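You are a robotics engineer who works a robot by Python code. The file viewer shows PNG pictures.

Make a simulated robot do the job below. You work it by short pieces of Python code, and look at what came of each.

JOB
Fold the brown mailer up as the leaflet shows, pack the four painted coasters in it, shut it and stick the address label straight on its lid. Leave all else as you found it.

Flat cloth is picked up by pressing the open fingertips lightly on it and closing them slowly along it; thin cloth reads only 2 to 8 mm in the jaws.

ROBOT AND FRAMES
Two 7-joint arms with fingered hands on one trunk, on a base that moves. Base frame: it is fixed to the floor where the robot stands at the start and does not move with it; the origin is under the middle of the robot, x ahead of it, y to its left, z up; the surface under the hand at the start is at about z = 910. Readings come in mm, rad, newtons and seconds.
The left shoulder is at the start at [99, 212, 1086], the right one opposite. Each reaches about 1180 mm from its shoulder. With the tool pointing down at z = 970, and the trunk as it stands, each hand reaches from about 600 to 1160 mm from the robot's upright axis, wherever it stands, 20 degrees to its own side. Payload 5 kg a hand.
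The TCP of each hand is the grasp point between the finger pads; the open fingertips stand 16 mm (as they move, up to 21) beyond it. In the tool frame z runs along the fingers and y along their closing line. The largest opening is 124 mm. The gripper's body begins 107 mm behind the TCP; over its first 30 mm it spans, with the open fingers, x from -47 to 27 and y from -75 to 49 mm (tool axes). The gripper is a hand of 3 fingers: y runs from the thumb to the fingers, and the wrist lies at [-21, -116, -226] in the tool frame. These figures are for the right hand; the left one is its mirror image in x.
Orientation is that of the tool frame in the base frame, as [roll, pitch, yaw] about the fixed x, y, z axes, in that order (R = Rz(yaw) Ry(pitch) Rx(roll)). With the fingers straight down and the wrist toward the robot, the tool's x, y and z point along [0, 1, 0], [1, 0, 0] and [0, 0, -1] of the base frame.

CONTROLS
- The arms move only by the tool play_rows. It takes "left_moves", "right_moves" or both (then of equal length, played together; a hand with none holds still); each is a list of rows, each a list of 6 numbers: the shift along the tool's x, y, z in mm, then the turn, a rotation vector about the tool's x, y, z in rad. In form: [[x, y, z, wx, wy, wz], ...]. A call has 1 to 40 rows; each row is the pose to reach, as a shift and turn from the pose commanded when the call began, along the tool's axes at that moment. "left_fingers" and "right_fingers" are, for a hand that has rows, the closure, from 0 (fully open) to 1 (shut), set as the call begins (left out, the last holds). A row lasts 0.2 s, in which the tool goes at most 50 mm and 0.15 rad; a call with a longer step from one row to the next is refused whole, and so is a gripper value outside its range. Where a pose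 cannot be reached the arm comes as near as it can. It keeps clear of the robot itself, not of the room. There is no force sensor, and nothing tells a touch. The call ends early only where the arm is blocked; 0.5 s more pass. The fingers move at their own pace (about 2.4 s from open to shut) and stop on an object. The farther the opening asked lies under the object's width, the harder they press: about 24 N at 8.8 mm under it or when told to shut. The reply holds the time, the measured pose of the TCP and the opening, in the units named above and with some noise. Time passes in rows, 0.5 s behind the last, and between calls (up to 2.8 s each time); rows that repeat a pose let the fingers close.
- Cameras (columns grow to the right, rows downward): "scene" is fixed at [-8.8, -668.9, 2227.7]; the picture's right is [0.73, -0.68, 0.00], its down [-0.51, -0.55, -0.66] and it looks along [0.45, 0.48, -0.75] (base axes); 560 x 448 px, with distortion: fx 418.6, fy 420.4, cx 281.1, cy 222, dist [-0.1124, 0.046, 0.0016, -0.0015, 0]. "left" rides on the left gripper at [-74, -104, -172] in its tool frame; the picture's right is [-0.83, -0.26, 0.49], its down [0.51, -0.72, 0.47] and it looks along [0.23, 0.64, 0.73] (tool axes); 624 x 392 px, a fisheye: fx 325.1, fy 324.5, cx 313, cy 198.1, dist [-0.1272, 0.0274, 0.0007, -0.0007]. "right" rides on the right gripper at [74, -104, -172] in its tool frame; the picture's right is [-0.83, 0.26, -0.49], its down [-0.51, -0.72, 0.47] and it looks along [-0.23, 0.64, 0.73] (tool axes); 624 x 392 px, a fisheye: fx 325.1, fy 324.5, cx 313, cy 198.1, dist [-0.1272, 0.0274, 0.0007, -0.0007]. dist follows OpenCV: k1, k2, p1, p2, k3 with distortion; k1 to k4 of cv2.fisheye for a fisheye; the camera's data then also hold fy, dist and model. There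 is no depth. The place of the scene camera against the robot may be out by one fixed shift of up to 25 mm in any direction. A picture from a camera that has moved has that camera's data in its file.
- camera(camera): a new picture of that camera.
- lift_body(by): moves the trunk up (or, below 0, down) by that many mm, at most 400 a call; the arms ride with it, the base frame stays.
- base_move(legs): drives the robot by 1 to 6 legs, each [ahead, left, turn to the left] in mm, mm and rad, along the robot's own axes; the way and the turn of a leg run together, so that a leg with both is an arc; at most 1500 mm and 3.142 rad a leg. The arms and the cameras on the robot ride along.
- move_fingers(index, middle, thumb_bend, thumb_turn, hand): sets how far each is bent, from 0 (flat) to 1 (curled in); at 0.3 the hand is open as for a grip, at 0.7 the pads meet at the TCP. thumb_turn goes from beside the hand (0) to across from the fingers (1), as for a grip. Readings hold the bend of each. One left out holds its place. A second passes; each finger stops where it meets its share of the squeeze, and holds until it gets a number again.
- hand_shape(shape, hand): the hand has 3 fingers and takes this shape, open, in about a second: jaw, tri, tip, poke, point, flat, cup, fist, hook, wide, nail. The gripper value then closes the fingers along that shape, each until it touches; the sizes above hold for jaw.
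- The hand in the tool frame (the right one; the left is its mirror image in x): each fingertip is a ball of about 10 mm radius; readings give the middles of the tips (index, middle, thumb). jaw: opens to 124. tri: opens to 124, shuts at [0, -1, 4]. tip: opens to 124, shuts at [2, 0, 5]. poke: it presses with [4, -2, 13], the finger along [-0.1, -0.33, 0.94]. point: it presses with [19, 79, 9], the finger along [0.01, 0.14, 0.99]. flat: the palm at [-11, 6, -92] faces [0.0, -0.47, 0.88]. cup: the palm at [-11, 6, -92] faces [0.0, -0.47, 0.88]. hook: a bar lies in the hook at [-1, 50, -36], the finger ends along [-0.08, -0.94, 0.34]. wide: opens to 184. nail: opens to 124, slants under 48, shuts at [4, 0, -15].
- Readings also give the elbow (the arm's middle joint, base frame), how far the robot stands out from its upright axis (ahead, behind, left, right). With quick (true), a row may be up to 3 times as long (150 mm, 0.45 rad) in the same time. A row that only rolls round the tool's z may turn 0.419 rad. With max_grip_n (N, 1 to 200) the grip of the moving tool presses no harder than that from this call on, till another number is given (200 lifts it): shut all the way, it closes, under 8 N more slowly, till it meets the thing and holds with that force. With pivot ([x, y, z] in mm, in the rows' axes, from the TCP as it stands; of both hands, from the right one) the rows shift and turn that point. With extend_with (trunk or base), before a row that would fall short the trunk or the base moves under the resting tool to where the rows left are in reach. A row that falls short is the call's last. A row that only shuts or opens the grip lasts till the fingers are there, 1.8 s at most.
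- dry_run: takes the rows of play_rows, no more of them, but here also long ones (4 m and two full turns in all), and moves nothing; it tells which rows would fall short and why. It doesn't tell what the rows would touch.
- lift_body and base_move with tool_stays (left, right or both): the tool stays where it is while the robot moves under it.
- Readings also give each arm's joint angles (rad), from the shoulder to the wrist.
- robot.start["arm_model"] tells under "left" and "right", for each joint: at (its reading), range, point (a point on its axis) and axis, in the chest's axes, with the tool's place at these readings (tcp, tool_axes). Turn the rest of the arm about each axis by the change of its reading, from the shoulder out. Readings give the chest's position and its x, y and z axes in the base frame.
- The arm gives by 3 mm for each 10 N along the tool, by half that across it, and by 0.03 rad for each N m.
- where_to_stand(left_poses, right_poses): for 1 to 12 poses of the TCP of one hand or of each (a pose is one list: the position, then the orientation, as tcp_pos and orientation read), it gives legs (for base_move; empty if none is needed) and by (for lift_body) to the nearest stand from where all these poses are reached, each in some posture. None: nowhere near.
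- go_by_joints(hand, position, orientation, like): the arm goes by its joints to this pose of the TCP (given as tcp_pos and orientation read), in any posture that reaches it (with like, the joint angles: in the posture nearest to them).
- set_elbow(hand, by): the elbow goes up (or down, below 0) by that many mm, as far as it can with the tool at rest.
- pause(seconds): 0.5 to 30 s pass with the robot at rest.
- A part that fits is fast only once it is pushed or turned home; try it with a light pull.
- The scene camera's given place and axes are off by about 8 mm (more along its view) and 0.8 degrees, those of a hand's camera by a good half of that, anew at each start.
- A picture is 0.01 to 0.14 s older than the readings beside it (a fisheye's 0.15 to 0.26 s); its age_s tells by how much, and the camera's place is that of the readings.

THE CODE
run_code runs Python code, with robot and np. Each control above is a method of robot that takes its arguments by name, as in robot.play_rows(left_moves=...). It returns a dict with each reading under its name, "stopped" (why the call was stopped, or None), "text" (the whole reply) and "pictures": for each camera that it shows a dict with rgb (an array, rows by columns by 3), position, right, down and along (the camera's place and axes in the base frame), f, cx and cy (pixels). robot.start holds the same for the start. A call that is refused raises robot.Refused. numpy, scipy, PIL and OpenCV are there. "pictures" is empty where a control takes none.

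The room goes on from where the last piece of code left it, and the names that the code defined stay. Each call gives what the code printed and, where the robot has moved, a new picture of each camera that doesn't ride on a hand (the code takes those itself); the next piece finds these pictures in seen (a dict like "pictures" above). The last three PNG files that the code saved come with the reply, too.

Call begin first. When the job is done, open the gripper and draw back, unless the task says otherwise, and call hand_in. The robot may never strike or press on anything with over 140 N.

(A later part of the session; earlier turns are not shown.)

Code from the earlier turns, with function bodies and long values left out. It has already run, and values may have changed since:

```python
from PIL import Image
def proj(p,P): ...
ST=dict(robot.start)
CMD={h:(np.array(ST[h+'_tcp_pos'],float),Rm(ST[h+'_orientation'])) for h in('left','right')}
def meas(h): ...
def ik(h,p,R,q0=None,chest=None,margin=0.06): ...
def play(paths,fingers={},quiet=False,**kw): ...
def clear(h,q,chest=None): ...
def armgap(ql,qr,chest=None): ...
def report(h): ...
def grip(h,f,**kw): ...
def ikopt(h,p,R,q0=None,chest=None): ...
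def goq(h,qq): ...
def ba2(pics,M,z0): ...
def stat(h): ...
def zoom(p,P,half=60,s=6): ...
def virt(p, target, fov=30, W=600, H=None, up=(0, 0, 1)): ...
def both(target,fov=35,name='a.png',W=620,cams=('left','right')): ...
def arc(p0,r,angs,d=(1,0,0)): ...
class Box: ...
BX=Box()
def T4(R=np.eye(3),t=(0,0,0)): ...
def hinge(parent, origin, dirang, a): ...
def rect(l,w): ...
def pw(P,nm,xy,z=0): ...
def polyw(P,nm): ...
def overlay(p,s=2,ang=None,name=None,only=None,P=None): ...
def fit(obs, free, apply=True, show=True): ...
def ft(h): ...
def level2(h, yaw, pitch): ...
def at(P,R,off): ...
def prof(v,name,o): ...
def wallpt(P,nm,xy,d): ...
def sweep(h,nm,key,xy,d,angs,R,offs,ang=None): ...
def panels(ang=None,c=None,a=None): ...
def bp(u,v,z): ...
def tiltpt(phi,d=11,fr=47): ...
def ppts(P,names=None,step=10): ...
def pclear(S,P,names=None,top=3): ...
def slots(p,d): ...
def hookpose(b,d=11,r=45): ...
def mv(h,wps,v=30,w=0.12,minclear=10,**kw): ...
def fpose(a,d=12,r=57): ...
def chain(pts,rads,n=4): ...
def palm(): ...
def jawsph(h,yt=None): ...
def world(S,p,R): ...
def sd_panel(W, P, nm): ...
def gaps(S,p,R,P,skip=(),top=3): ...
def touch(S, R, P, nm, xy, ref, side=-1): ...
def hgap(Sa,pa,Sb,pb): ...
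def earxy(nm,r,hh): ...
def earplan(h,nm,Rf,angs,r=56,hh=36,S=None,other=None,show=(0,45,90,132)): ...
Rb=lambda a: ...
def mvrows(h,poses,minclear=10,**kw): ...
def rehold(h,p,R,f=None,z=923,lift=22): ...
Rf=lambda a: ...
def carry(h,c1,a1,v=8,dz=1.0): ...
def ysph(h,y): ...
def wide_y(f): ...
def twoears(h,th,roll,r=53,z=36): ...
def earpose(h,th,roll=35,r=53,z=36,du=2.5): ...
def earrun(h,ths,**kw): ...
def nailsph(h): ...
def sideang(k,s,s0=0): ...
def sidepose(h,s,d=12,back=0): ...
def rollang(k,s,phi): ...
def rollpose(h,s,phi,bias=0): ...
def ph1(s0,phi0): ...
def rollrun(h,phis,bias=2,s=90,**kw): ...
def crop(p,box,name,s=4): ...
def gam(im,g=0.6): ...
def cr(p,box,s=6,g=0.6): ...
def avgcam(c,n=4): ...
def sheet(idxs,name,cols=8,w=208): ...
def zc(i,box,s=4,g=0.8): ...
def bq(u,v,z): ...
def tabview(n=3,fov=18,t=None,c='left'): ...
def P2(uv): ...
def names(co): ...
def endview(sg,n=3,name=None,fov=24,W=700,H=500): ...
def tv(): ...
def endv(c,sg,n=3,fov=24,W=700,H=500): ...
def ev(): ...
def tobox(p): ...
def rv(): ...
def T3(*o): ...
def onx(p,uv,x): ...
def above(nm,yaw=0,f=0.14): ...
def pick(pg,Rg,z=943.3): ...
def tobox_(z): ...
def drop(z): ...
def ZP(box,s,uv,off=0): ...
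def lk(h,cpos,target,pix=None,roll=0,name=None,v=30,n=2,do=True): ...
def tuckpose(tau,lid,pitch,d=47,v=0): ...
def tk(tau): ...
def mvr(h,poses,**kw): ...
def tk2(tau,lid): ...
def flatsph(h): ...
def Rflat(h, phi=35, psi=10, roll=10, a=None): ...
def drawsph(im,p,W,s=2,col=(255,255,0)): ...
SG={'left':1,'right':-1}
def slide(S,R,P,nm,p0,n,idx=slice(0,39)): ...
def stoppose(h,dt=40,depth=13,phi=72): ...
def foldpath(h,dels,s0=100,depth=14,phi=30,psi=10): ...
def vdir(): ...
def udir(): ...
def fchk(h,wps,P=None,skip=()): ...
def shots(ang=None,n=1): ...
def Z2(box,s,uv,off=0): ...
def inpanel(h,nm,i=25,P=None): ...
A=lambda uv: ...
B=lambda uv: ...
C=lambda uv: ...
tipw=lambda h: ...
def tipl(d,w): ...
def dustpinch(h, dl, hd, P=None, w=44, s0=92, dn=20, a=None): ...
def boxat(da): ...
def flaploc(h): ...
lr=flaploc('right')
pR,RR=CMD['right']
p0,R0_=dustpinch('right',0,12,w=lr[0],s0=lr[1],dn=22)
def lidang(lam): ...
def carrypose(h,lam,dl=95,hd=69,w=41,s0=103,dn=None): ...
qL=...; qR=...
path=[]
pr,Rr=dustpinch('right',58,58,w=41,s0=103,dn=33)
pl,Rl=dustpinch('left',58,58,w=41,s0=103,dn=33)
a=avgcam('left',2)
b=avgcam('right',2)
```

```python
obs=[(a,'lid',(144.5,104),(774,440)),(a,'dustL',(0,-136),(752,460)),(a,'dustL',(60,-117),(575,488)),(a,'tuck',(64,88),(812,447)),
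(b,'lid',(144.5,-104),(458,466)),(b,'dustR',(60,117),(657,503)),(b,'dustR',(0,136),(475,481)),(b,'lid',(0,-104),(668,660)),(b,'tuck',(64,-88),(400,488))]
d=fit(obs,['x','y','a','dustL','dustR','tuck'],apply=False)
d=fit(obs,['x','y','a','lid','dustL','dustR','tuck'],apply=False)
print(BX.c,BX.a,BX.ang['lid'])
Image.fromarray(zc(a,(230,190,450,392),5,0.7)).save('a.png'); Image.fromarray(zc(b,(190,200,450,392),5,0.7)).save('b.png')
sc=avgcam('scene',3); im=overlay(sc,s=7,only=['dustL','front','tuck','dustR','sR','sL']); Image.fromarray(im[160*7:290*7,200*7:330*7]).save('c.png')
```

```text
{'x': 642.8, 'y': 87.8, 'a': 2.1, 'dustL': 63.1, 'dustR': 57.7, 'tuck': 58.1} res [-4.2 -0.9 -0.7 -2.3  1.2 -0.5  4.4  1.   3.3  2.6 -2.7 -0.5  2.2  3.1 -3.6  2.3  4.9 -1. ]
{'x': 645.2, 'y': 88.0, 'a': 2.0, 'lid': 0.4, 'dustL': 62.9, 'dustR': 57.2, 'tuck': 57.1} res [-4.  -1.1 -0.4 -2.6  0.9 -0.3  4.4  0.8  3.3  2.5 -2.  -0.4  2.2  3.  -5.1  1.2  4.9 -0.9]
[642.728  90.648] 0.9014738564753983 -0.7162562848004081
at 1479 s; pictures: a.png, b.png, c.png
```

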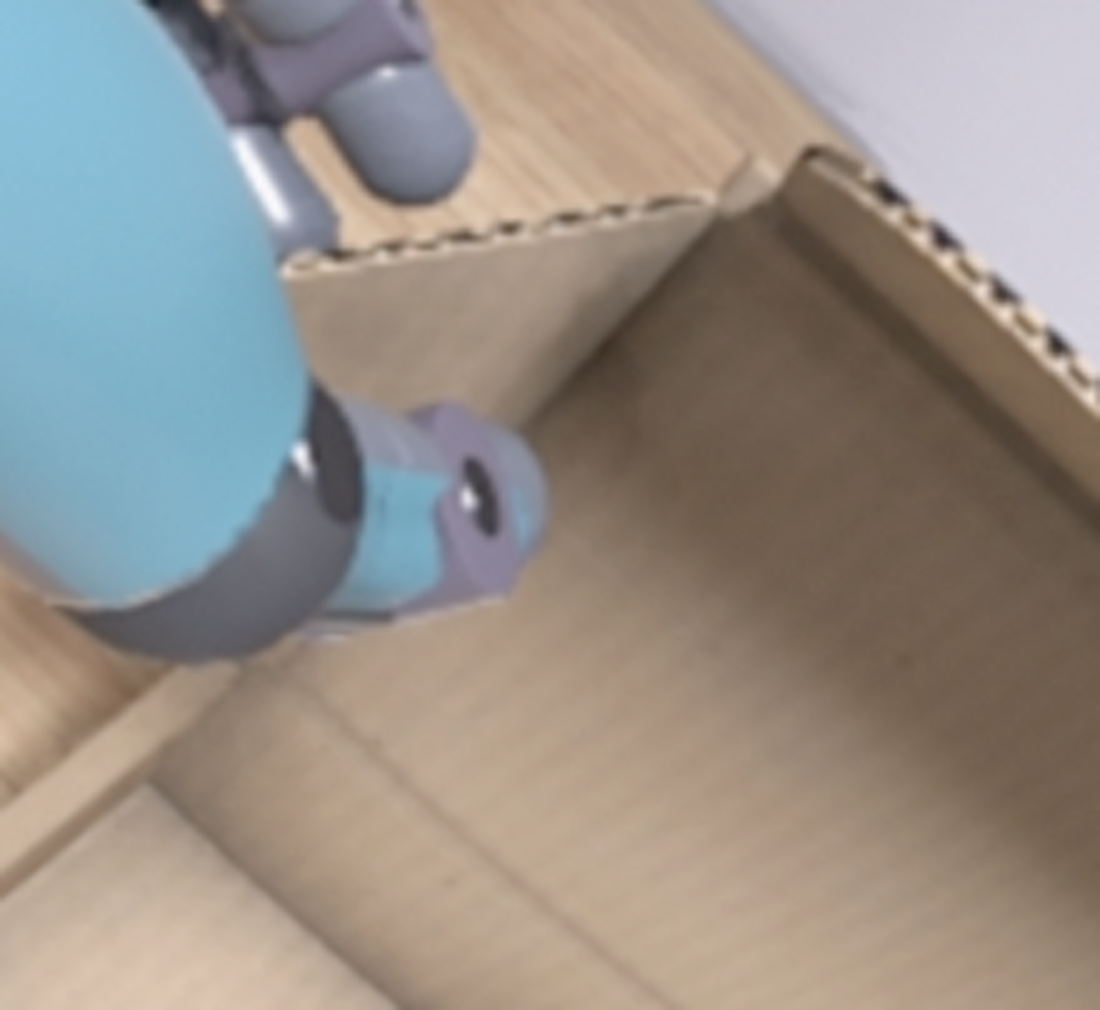

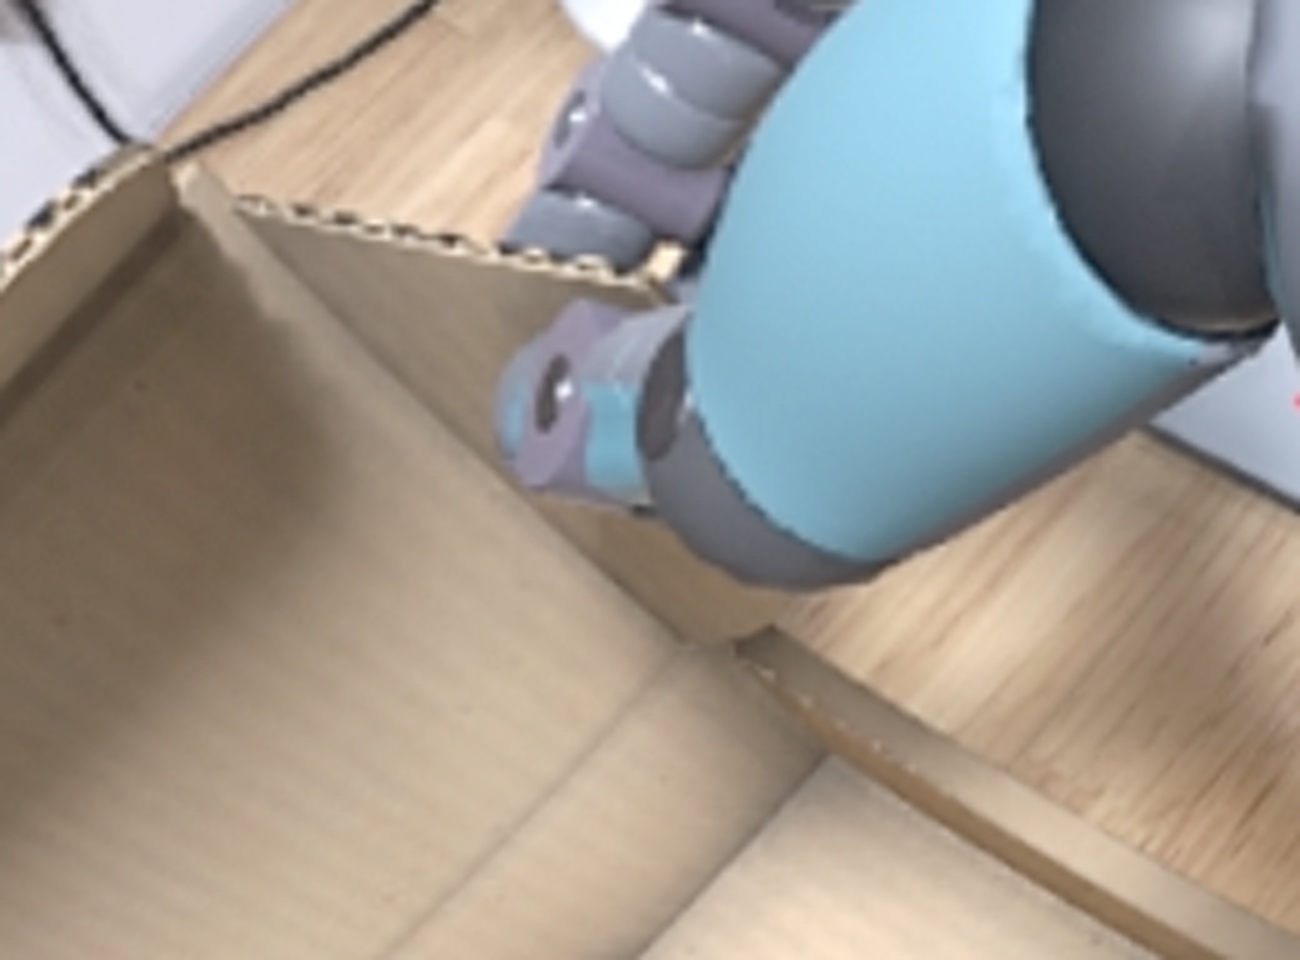

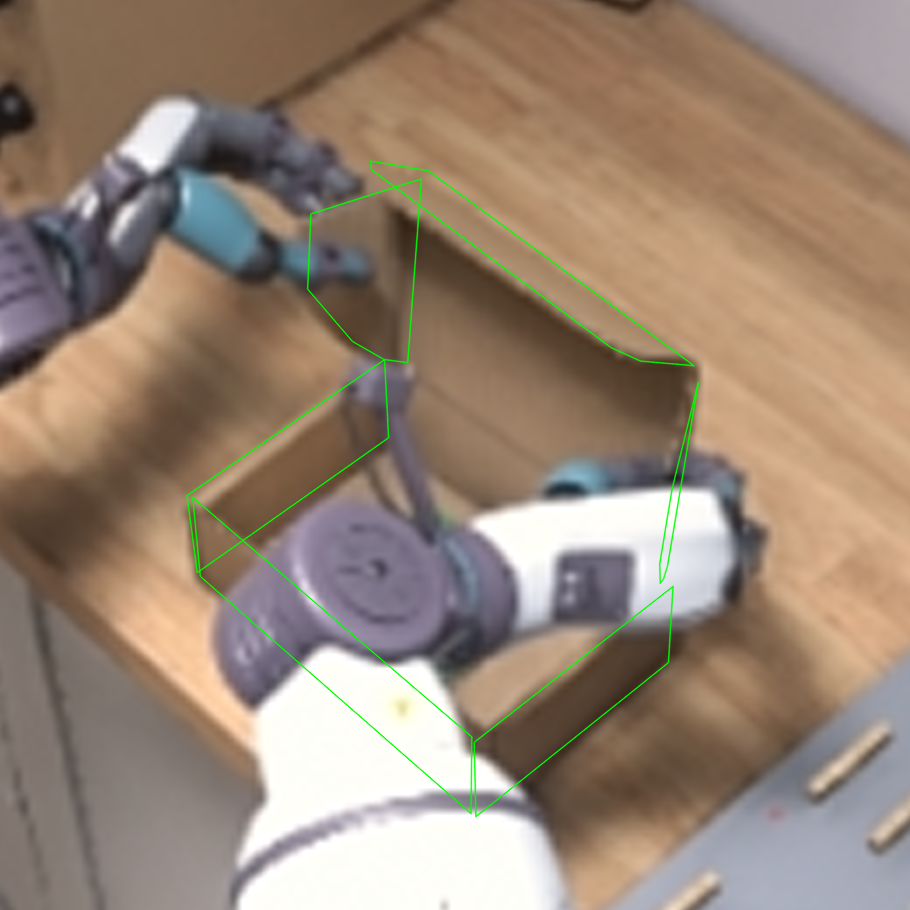

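```python
BX.c=np.array([642.8,88.]); BX.a=1.8; BX.ang.update(dustL=62,dustR=58)
pl,Rl=dustpinch('left',62,60,w=40,s0=102,dn=33); mv('left',[(pl+[1,0,0],Rl)],v=3,w=0.05,quiet=True); grip('left',1.0,max_grip_n=12)
LL=flaploc('left'); LR=flaploc('right'); print(LL.round(1),LR.round(1))
WS={'left':(LL[0],abs(LL[1])),'right':(LR[0],abs(LR[1]))}
OFF={'left':np.array([1,-1.5,-0.5]),'right':np.array([-1.5,3.5,0.5])}
def cp(h,lam,dl,hd,dn=None):
    dn=np.interp(lam,[-6,50],[33,10]) if dn is None else dn
    p,R,P=carrypose(h,lam,dl,hd,WS[h][0],WS[h][1],dn); return p+OFF[h],R
lam0=BX.ang['back']-90+BX.ang['lid']
paths={h:[cp(h,lam0,60+35*t,59+8*t) for t in np.linspace(0,1,13)[1:]] for h in SG}
print({h:(paths[h][0][0]-CMD[h][0]).round(1) for h in SG})
play(paths); print(armgap(np.array(ST['left_joint angles']),np.array(ST['right_joint angles'])))
BX.ang.update(dustL=95,dustR=95)
a=avgcam('left',2); b=avgcam('right',2); overlay(a,name='a.png'); overlay(b,name='b.png'); print(ST['left_fingertips'],ST['right_fingertips'])
```

```text
left grip 1.0 [0.7, 0.7, 0.71, 1.0] [[-9.2, 9.0, 5.2], [15.0, 9.6, 3.8], [-0.1, -10.6, 2.3]] 0.5
[  40.7 -100.9   -0.7] [ 39.  100.7   3.4]
{'left': array([-1. , -1.8, -1.5]), 'right': array([ 0.2,  3.8, -1.8])}
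left: pos [ 689.2  192.7 1088.3] err [-0.8  3.   1.3] rerr [ 0.1 -0.1  0.7] w 0.9 clear ('counter', 122, 8)
right: pos [ 696.2  -13.1 1087.8] err [ 0.6 -4.4  0.2] rerr [-0.1 -0.1 -0.8] w 0.0 clear ('coasters', 178, 15)
34
[[-8.3, 11.9, 4.5], [15.9, 7.8, 3.0], [-1.6, -8.4, 2.9]] [[8.5, 10.4, 5.1], [-14.6, 6.4, 5.0], [1.7, -12.0, 3.7]]
at 1485 s; pictures: scene, a.png, b.png
```

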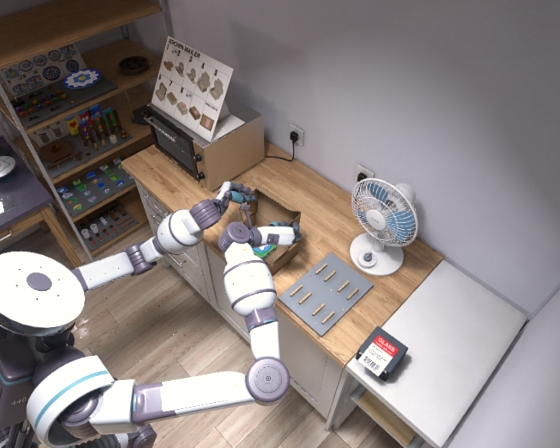

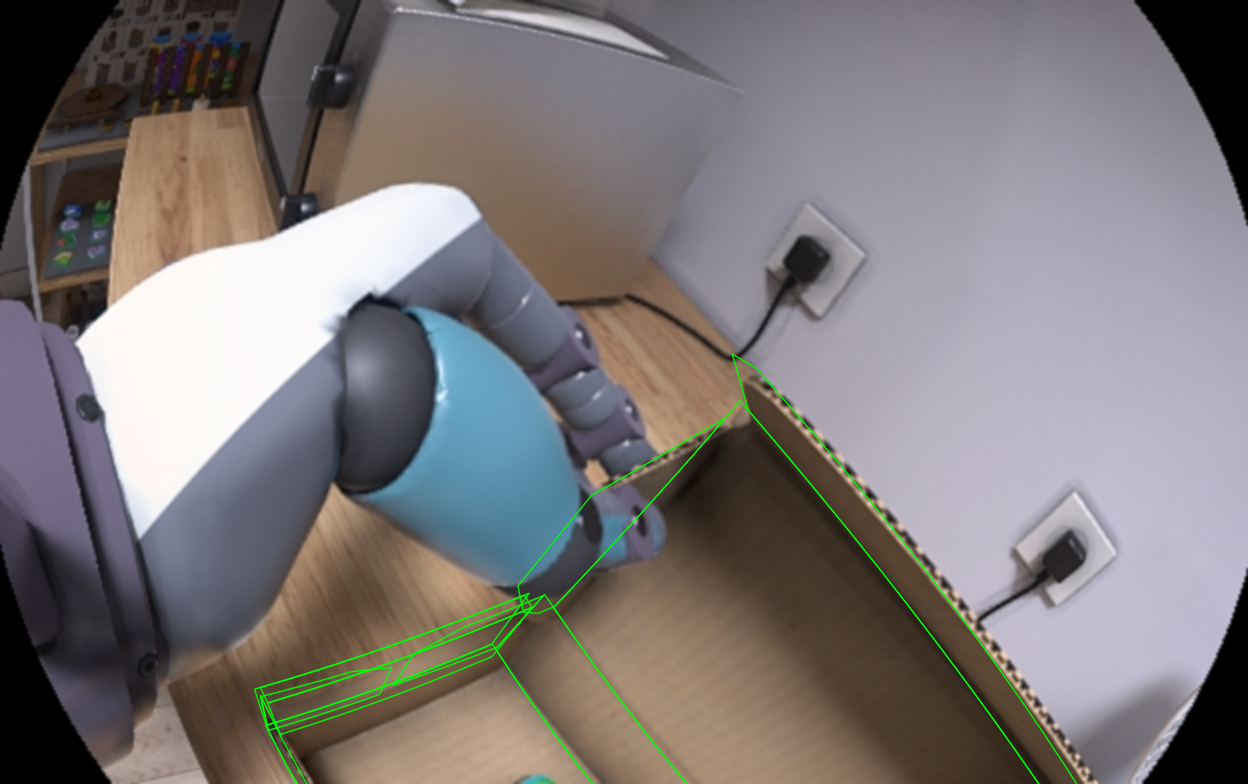

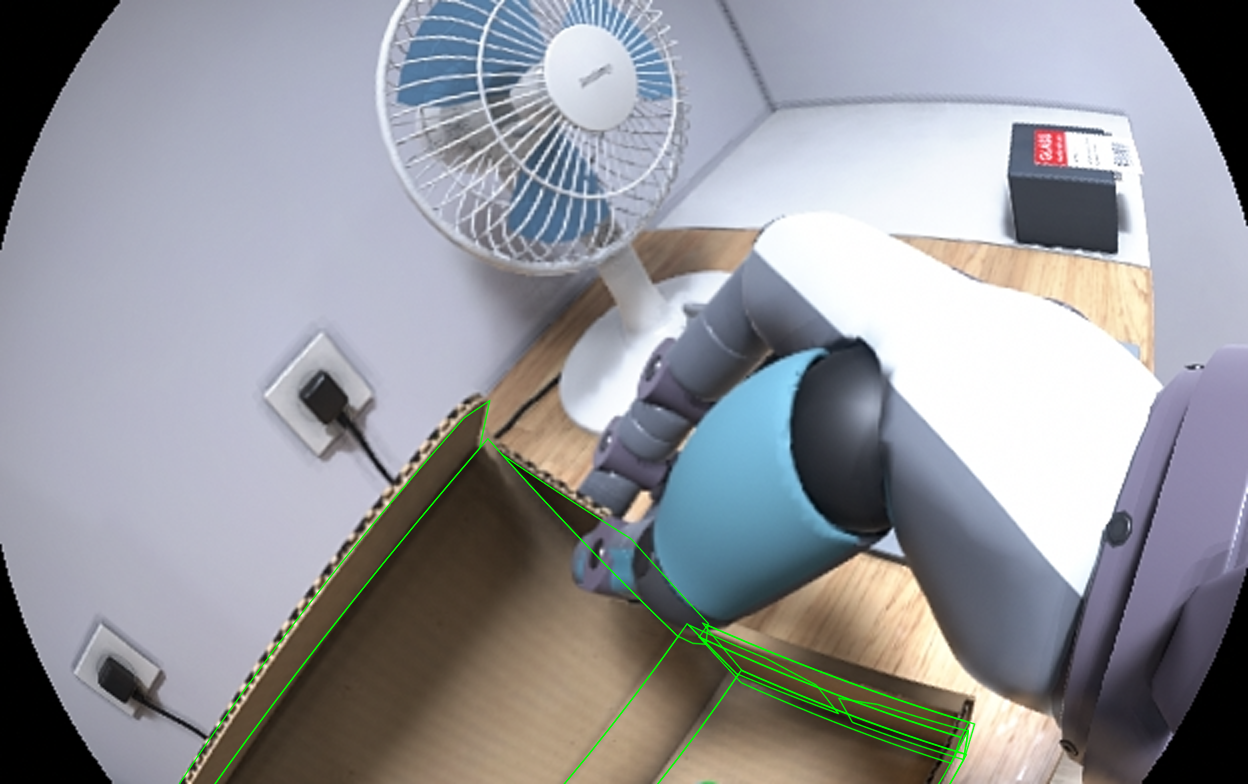

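```python
Image.fromarray(zc(a,(110,180,410,392),4,0.65)).save('a.png'); Image.fromarray(zc(b,(210,180,510,392),4,0.65)).save('b.png')
sc=avgcam('scene',3); Image.fromarray(zc(sc,(200,160,330,290),7,0.8)).save('c.png')
```

```text
at 1485 s; pictures: a.png, b.png, c.png
```

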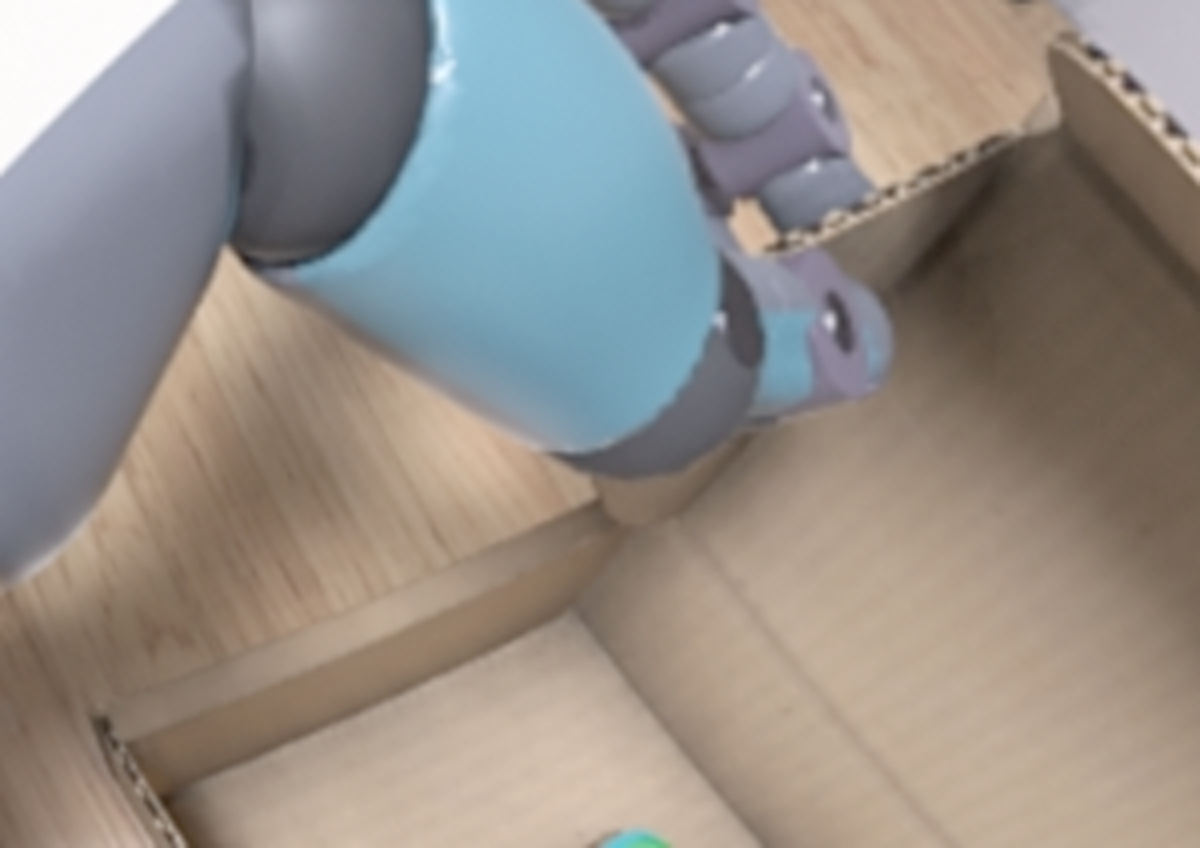

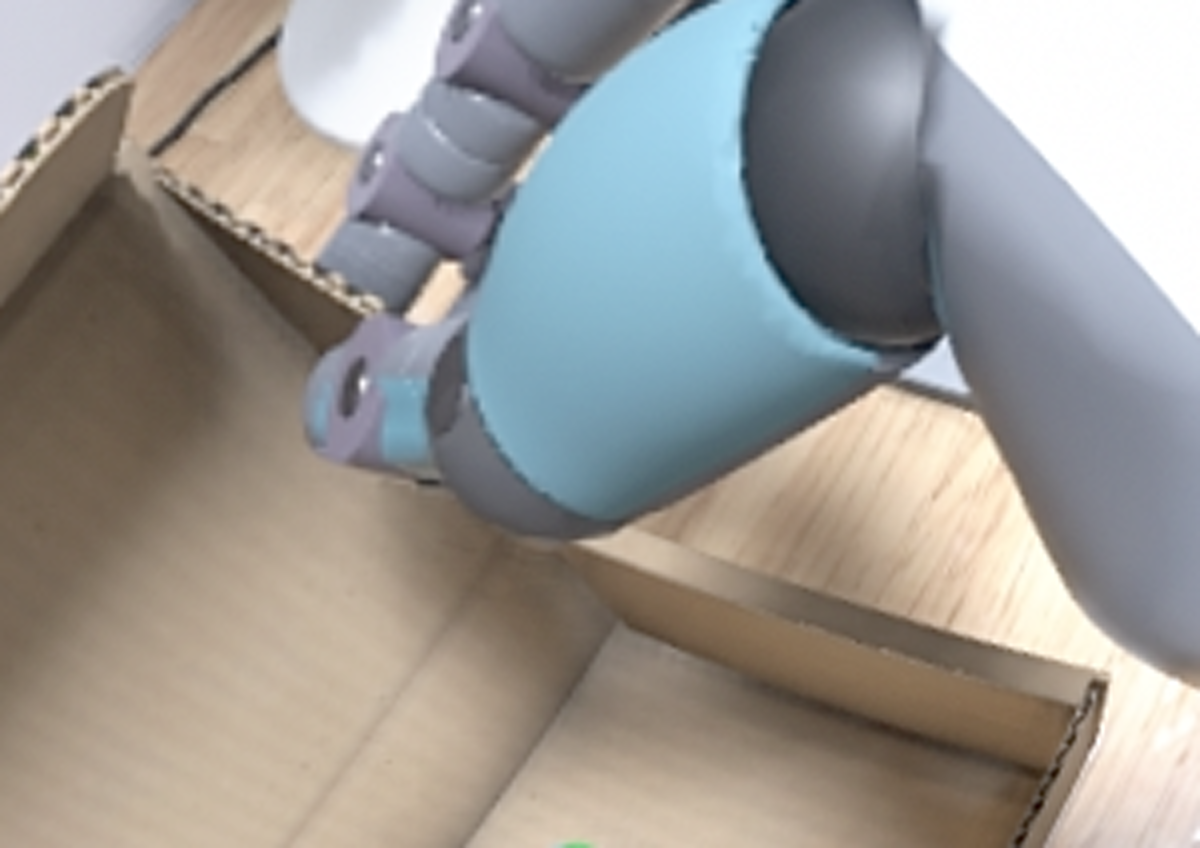

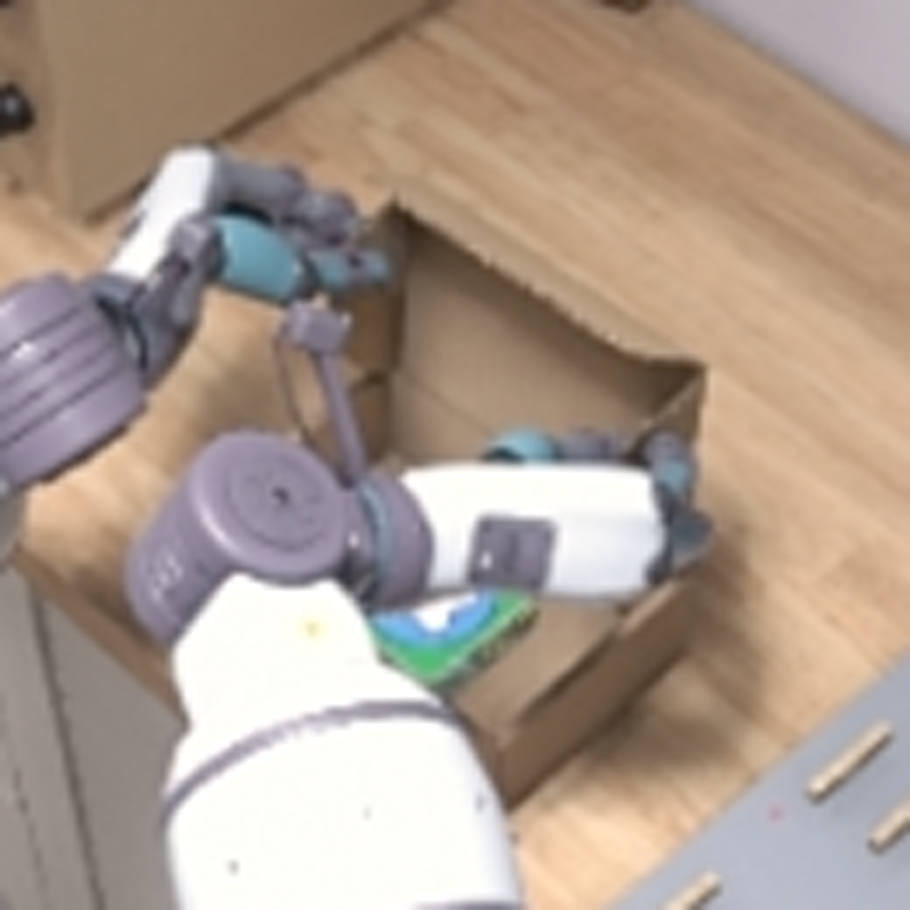

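```python
A=lambda uv:Z2((110,180),4,uv); B=lambda uv:Z2((210,180),4,uv)
oL=[(a,'lid',(144.5,104),A((1050,100))),(a,'dustL',(0,-136),A((1020,133))),(a,'lid',(0,104),A((680,517))),(a,'front',(67.5,-112.2),A((100,722)))]
oR=[(b,'lid',(144.5,-104),B((132,148))),(b,'dustR',(0,136),B((157,175))),(b,'lid',(0,-104),B((515,535))),(b,'front',(67.5,112.2),B((1098,688)))]
dL=fit(oL,['x','y','a'],apply=False); dR=fit(oR,['x','y','a'],apply=False); dd_=fit(oL+oR,['x','y','a'],apply=False)
def slope(pic,nm,sg,d,dl):
    P=panels({nm:dl},(d['x'],d['y']),d['a']); u0=proj(pic,pw(P,nm,(0,-sg*136)))[0]; u1=proj(pic,pw(P,nm,(48,-sg*120.8)))[0]; return round(np.degrees(np.arctan2(u1[1]-u0[1],abs(u1[0]-u0[0]))),1)
print('L obs',np.degrees(np.arctan2(247-133,1020-775)),[(dl,slope(a,'dustL',1,dL,dl)) for dl in (85,90,95,100)])
print('R obs',np.degrees(np.arctan2(305-175,380-157)),[(dl,slope(b,'dustR',-1,dR,dl)) for dl in (85,90,95,100)])
```

```text
{'x': 646.6, 'y': 79.6, 'a': 4.3} res [ 0.4  0.1  0.7  0.2 -1.4 -1.  -0.1  0.2]
{'x': 641.8, 'y': 80.7, 'a': 4.8} res [-0.4 -1.1  0.5  0.1 -1.3  0.7  0.7  0.2]
{'x': 645.0, 'y': 80.4, 'a': 3.9} res [-0.4  0.1 -0.1  0.2 -2.2 -1.  -1.6 -1.1  0.1 -3.5  0.9 -2.3 -1.6 -1.3 -1.   0.4]
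L obs 24.952847250010283 [(85, np.float64(22.2)), (90, np.float64(28.1)), (95, np.float64(34.4)), (100, np.float64(41.0))]
R obs 30.24045953440827 [(85, np.float64(17.5)), (90, np.float64(23.2)), (95, np.float64(29.3)), (100, np.float64(35.7))]
at 1485 s; pictures: none, as the robot has not moved
```

```python
BX.c=np.array([644.5,80.4]); BX.a=4.0; BX.ang.update(dustL=87.5,dustR=96)
LL=flaploc('left'); LR=flaploc('right'); print(LL.round(1),LR.round(1))
WS={'left':(LL[0],abs(LL[1])),'right':(LR[0],abs(LR[1]))}
def cq(h,lam,dl,hd):
    p,R,P=carrypose(h,lam,dl,hd,WS[h][0],WS[h][1],np.interp(lam,[-6,50],[33,10])); return p,R
HD={'left':68,'right':68}
OFF={'left':CMD['left'][0]-cq('left',lam0,87.5,69)[0],'right':CMD['right'][0]-cq('right',lam0,96,65)[0]}; print(OFF)
def cp(h,lam,dl,hd=68): p,R=cq(h,lam,dl,hd); return p+OFF[h],R
ts=np.linspace(0,1,6)[1:]
paths={'left':[cp('left',lam0,87.5+9*t,69) for t in ts],'right':[cp('right',lam0,96,65+2*t) for t in ts]}
for lam in np.arange(lam0+2,7,2): paths['left'].append(cp('left',lam,96.5,69)); paths['right'].append(cp('right',lam,96,67))
play(paths); print(lam,armgap(np.array(ST['left_joint angles']),np.array(ST['right_joint angles'])))
BX.ang.update(dustL=96,dustR=96,lid=lidang(lam))
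a=avgcam('left',2); b=avgcam('right',2); 
def z2(p,box,only=None,name=None,s=4):
    im=overlay(dict(p,rgb=gam(p['rgb'],0.65)),s=s,only=only); x0,y0,x1,y1=box; Image.fromarray(im[y0*s:y1*s,x0*s:x1*s]).save(name)
z2(a,(110,180,410,392),['dustL','lid','rL'],'a.png'); z2(b,(210,180,510,392),['dustR','lid','rR'],'b.png')
```

```text
[  37.8 -102.1   -2. ] [ 45.4 100.8   3.4]
{'left': array([ 0.78 , -0.88 , -1.349]), 'right': array([-0.631,  8.129, -0.274])}
left: pos [ 666.2  186.7 1084.1] err [-2.7  4.3  5. ] rerr [ 0.1 -0.5  1. ] w 1.7 clear ('counter', 122, 8)
right: pos [ 673.9  -16.8 1082.1] err [-0.2 -6.6  4. ] rerr [-0.3 -0.6 -1. ] w 0.0 clear ('coasters', 159, 15)
5.396077277585064 26
at 1488 s; pictures: scene, a.png, b.png
```

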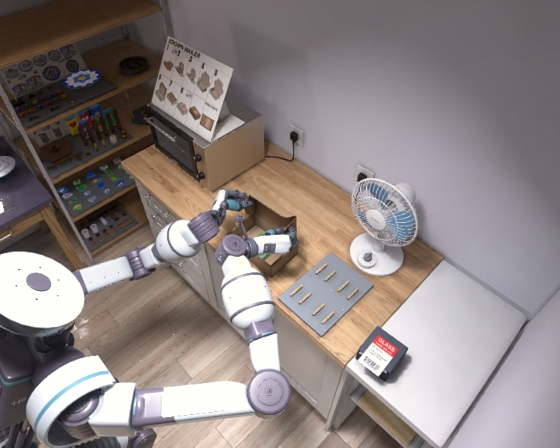

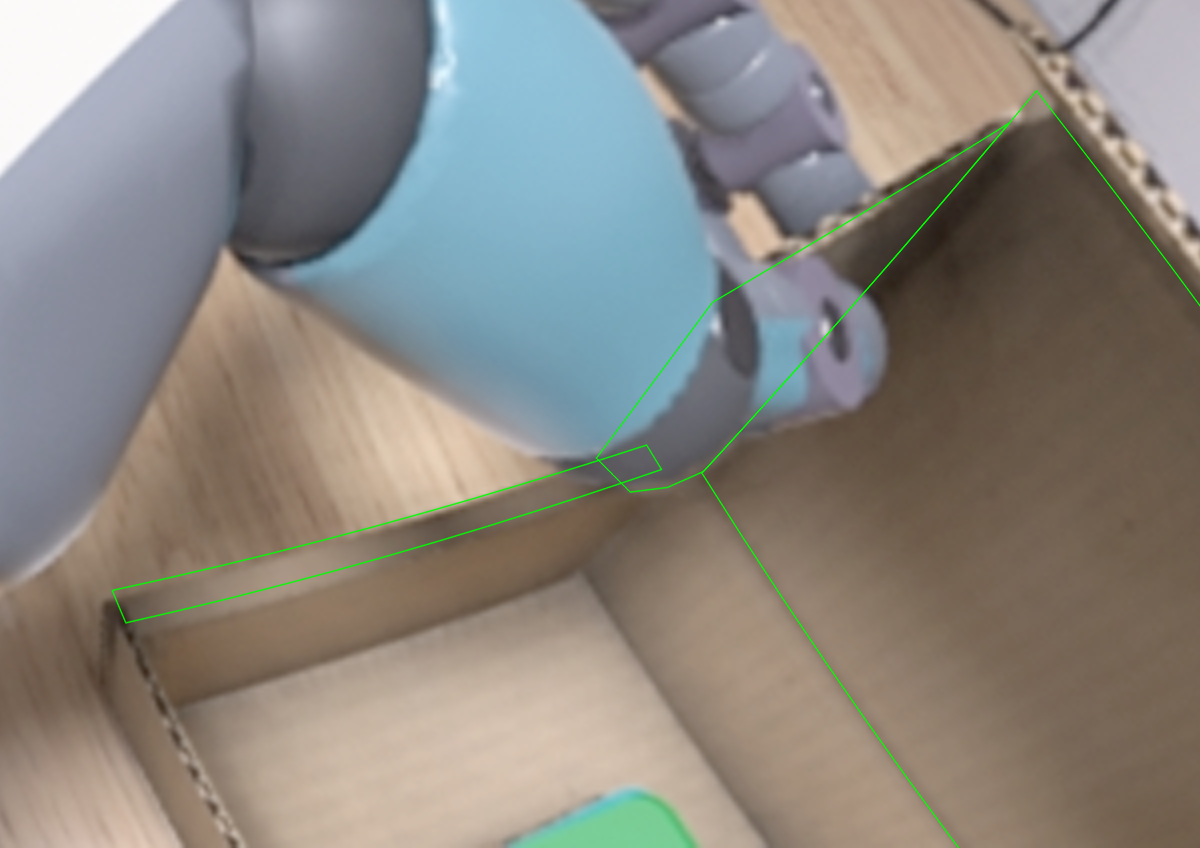

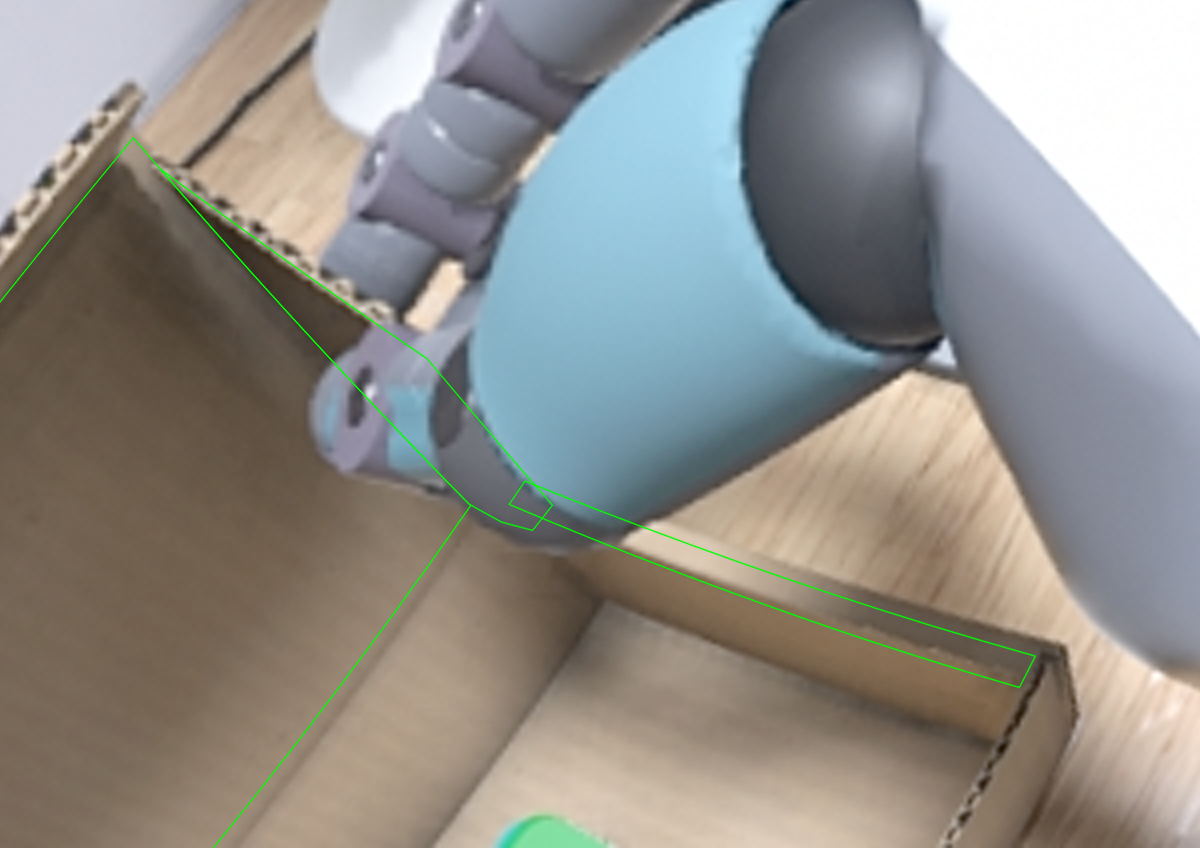

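```python
def cq(h,lam,dl,hd):
    p,R,P=carrypose(h,lam,dl,hd,WS[h][0],WS[h][1],np.interp(lam,[5.4,24,50],[28.4,10,10])); return p,R
paths={'left':[],'right':[]}
for lam in np.arange(7,26,1.5): paths['left'].append(cp('left',lam,96.5,69)); paths['right'].append(cp('right',lam,96,67))
for h in SG:
    q,e=ik(h,*paths[h][-1]); print(h,round(e,1),q.round(2),clear(h,q))
play(paths,max_grip_n=9); print(lam,armgap(np.array(ST['left_joint angles']),np.array(ST['right_joint angles'])),ST['right_joint angles'])
BX.ang.update(lid=lidang(lam))
a=avgcam('left',2); b=avgcam('right',2)
z2(a,(110,180,410,392),['dustL','lid','rL'],'a.png'); z2(b,(210,180,510,392),['dustR','lid','rR'],'b.png')
sc=avgcam('scene',3); Image.fromarray(zc(sc,(200,160,330,290),7,0.8)).save('c.png')
```

```text
left 0.0 [ 1.39  0.27 -0.69  1.98 -0.47 -1.57  2.31] ('counter', 116, 9)
right 0.0 [ 1.82  0.76 -1.23  2.04 -0.02 -1.43  2.82] ('coasters', 98, 15)
left: pos [ 634.6  183.7 1062.1] err [-3.1  3.1  5.8] rerr [ 0.2 -0.4  0.8] w 0.5 clear ('counter', 120, 9)
right: pos [ 643.4  -17.6 1057.7] err [-0.7 -4.9  4.8] rerr [-0.2 -0.5 -1.1] w 0.0 clear ('coasters', 101, 15)
25.0 38 [1.71, 0.728, -1.089, 2.04, -0.068, -1.442, 2.724]
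at 1491 s; pictures: scene, a.png, b.png, c.png
```

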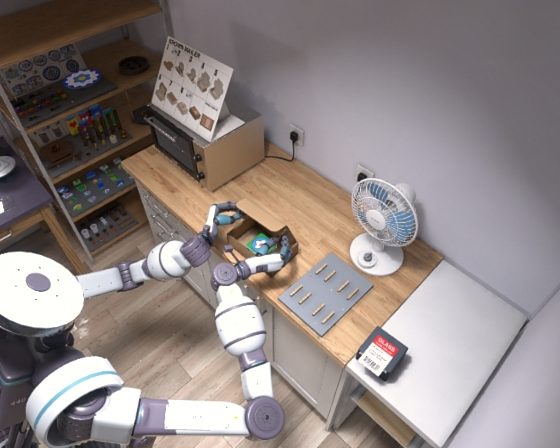

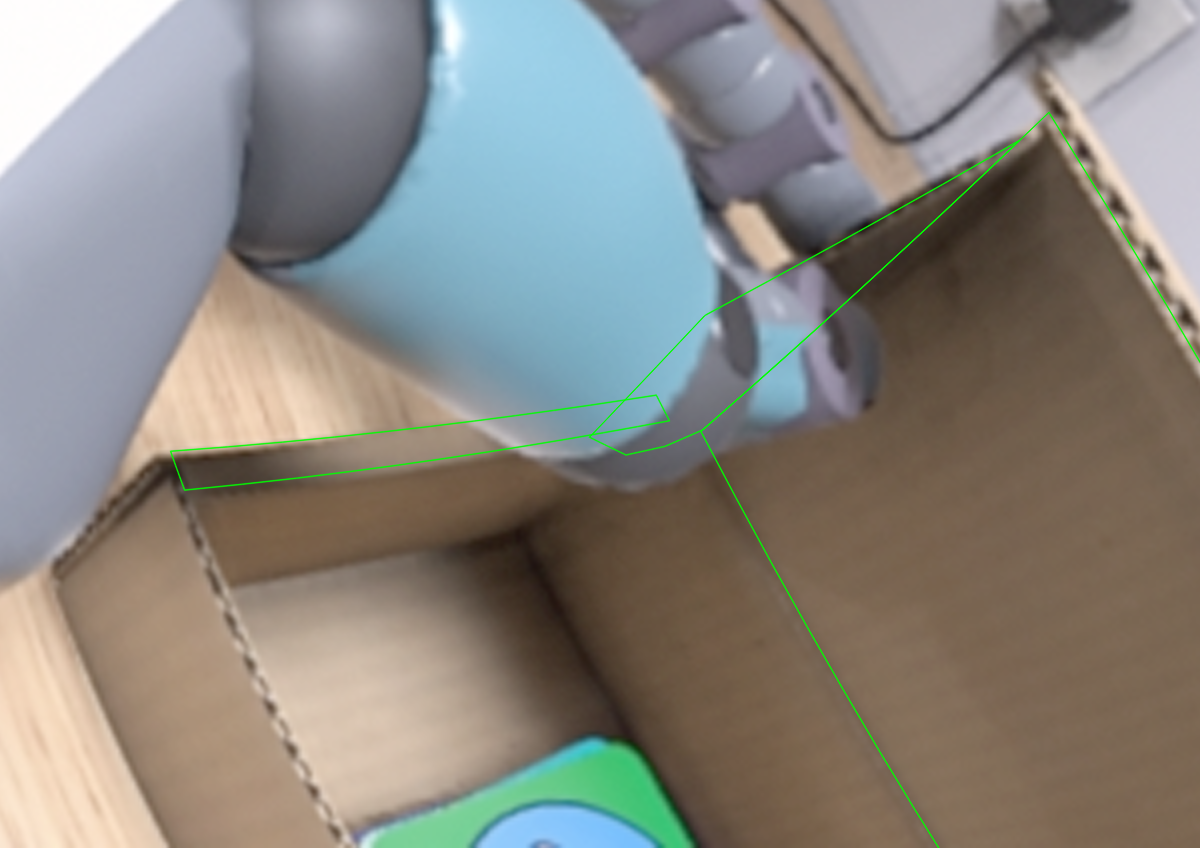

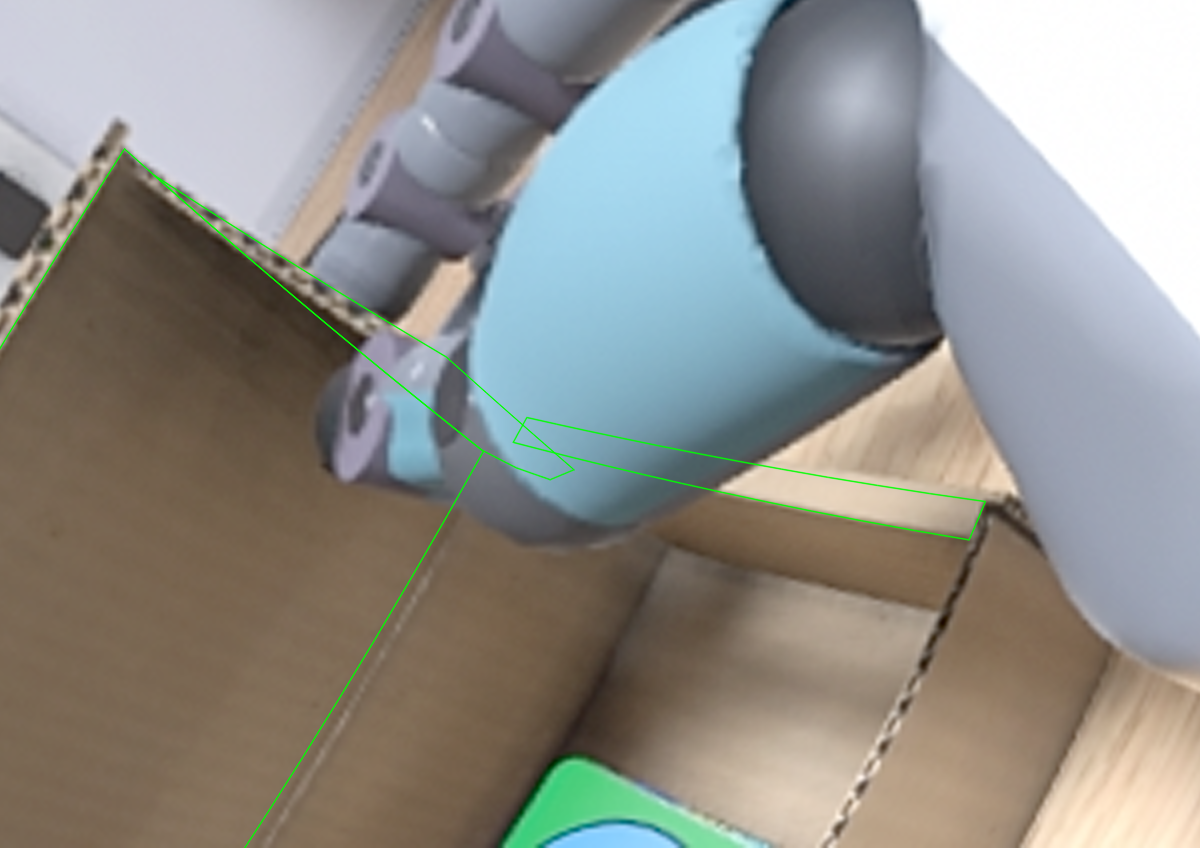

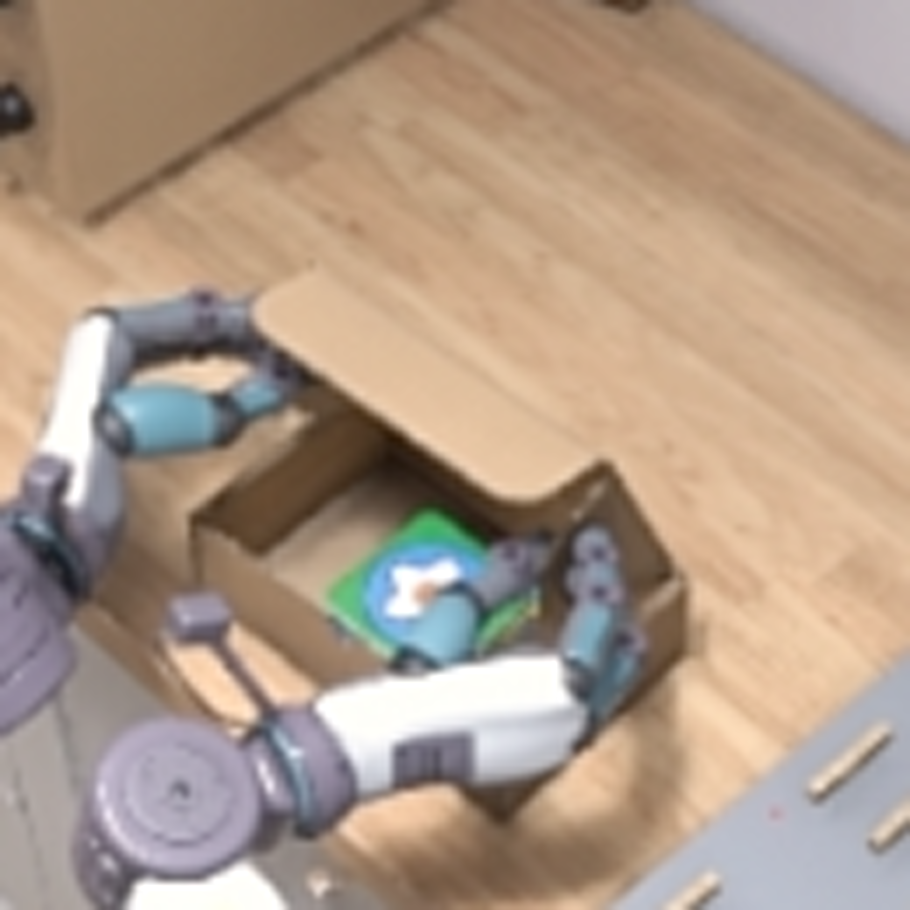

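```python
paths={'left':[],'right':[]}
for lam in np.arange(26.5,40.1,1.5): paths['left'].append(cp('left',lam,96,69)); paths['right'].append(cp('right',lam,95,67))
play(paths); print(lam,armgap(np.array(ST['left_joint angles']),np.array(ST['right_joint angles'])),ST['right_joint angles'])
BX.ang.update(lid=lidang(lam-2))
a=avgcam('left',2); b=avgcam('right',2)
z2(a,(110,180,410,392),['dustL','lid','rL','tuck'],'a.png'); z2(b,(210,180,510,392),['dustR','lid','rR','tuck'],'b.png')
sc=avgcam('scene',3); Image.fromarray(zc(sc,(200,170,330,300),7,0.7)).save('c.png')
for h in SG: print(gaps(jawsph(h),*meas(h),panels(),skip=('dustL','dustR')))
```

```text
left: pos [ 616.1  182.7 1038.6] err [-4.4  3.   4.9] rerr [ 0.1 -0.2  0.5] w 0.3 clear ('counter', 102, 15)
right: pos [ 628.6  -19.1 1032.4] err [ 0.3 -4.5  3.6] rerr [ 0.1 -0.4 -0.8] w 0.0 clear ('coasters', 80, 15)
40.0 40 [1.562, 0.702, -0.976, 2.075, -0.148, -1.431, 2.66]
[(20, 'lid', 12), (24, 'tuck', 30), (33, 'iL', 25)]
[(24, 'lid', 12), (27, 'iR', 25), (27, 'rR', 25)]
at 1493 s; pictures: scene, a.png, b.png, c.png
```

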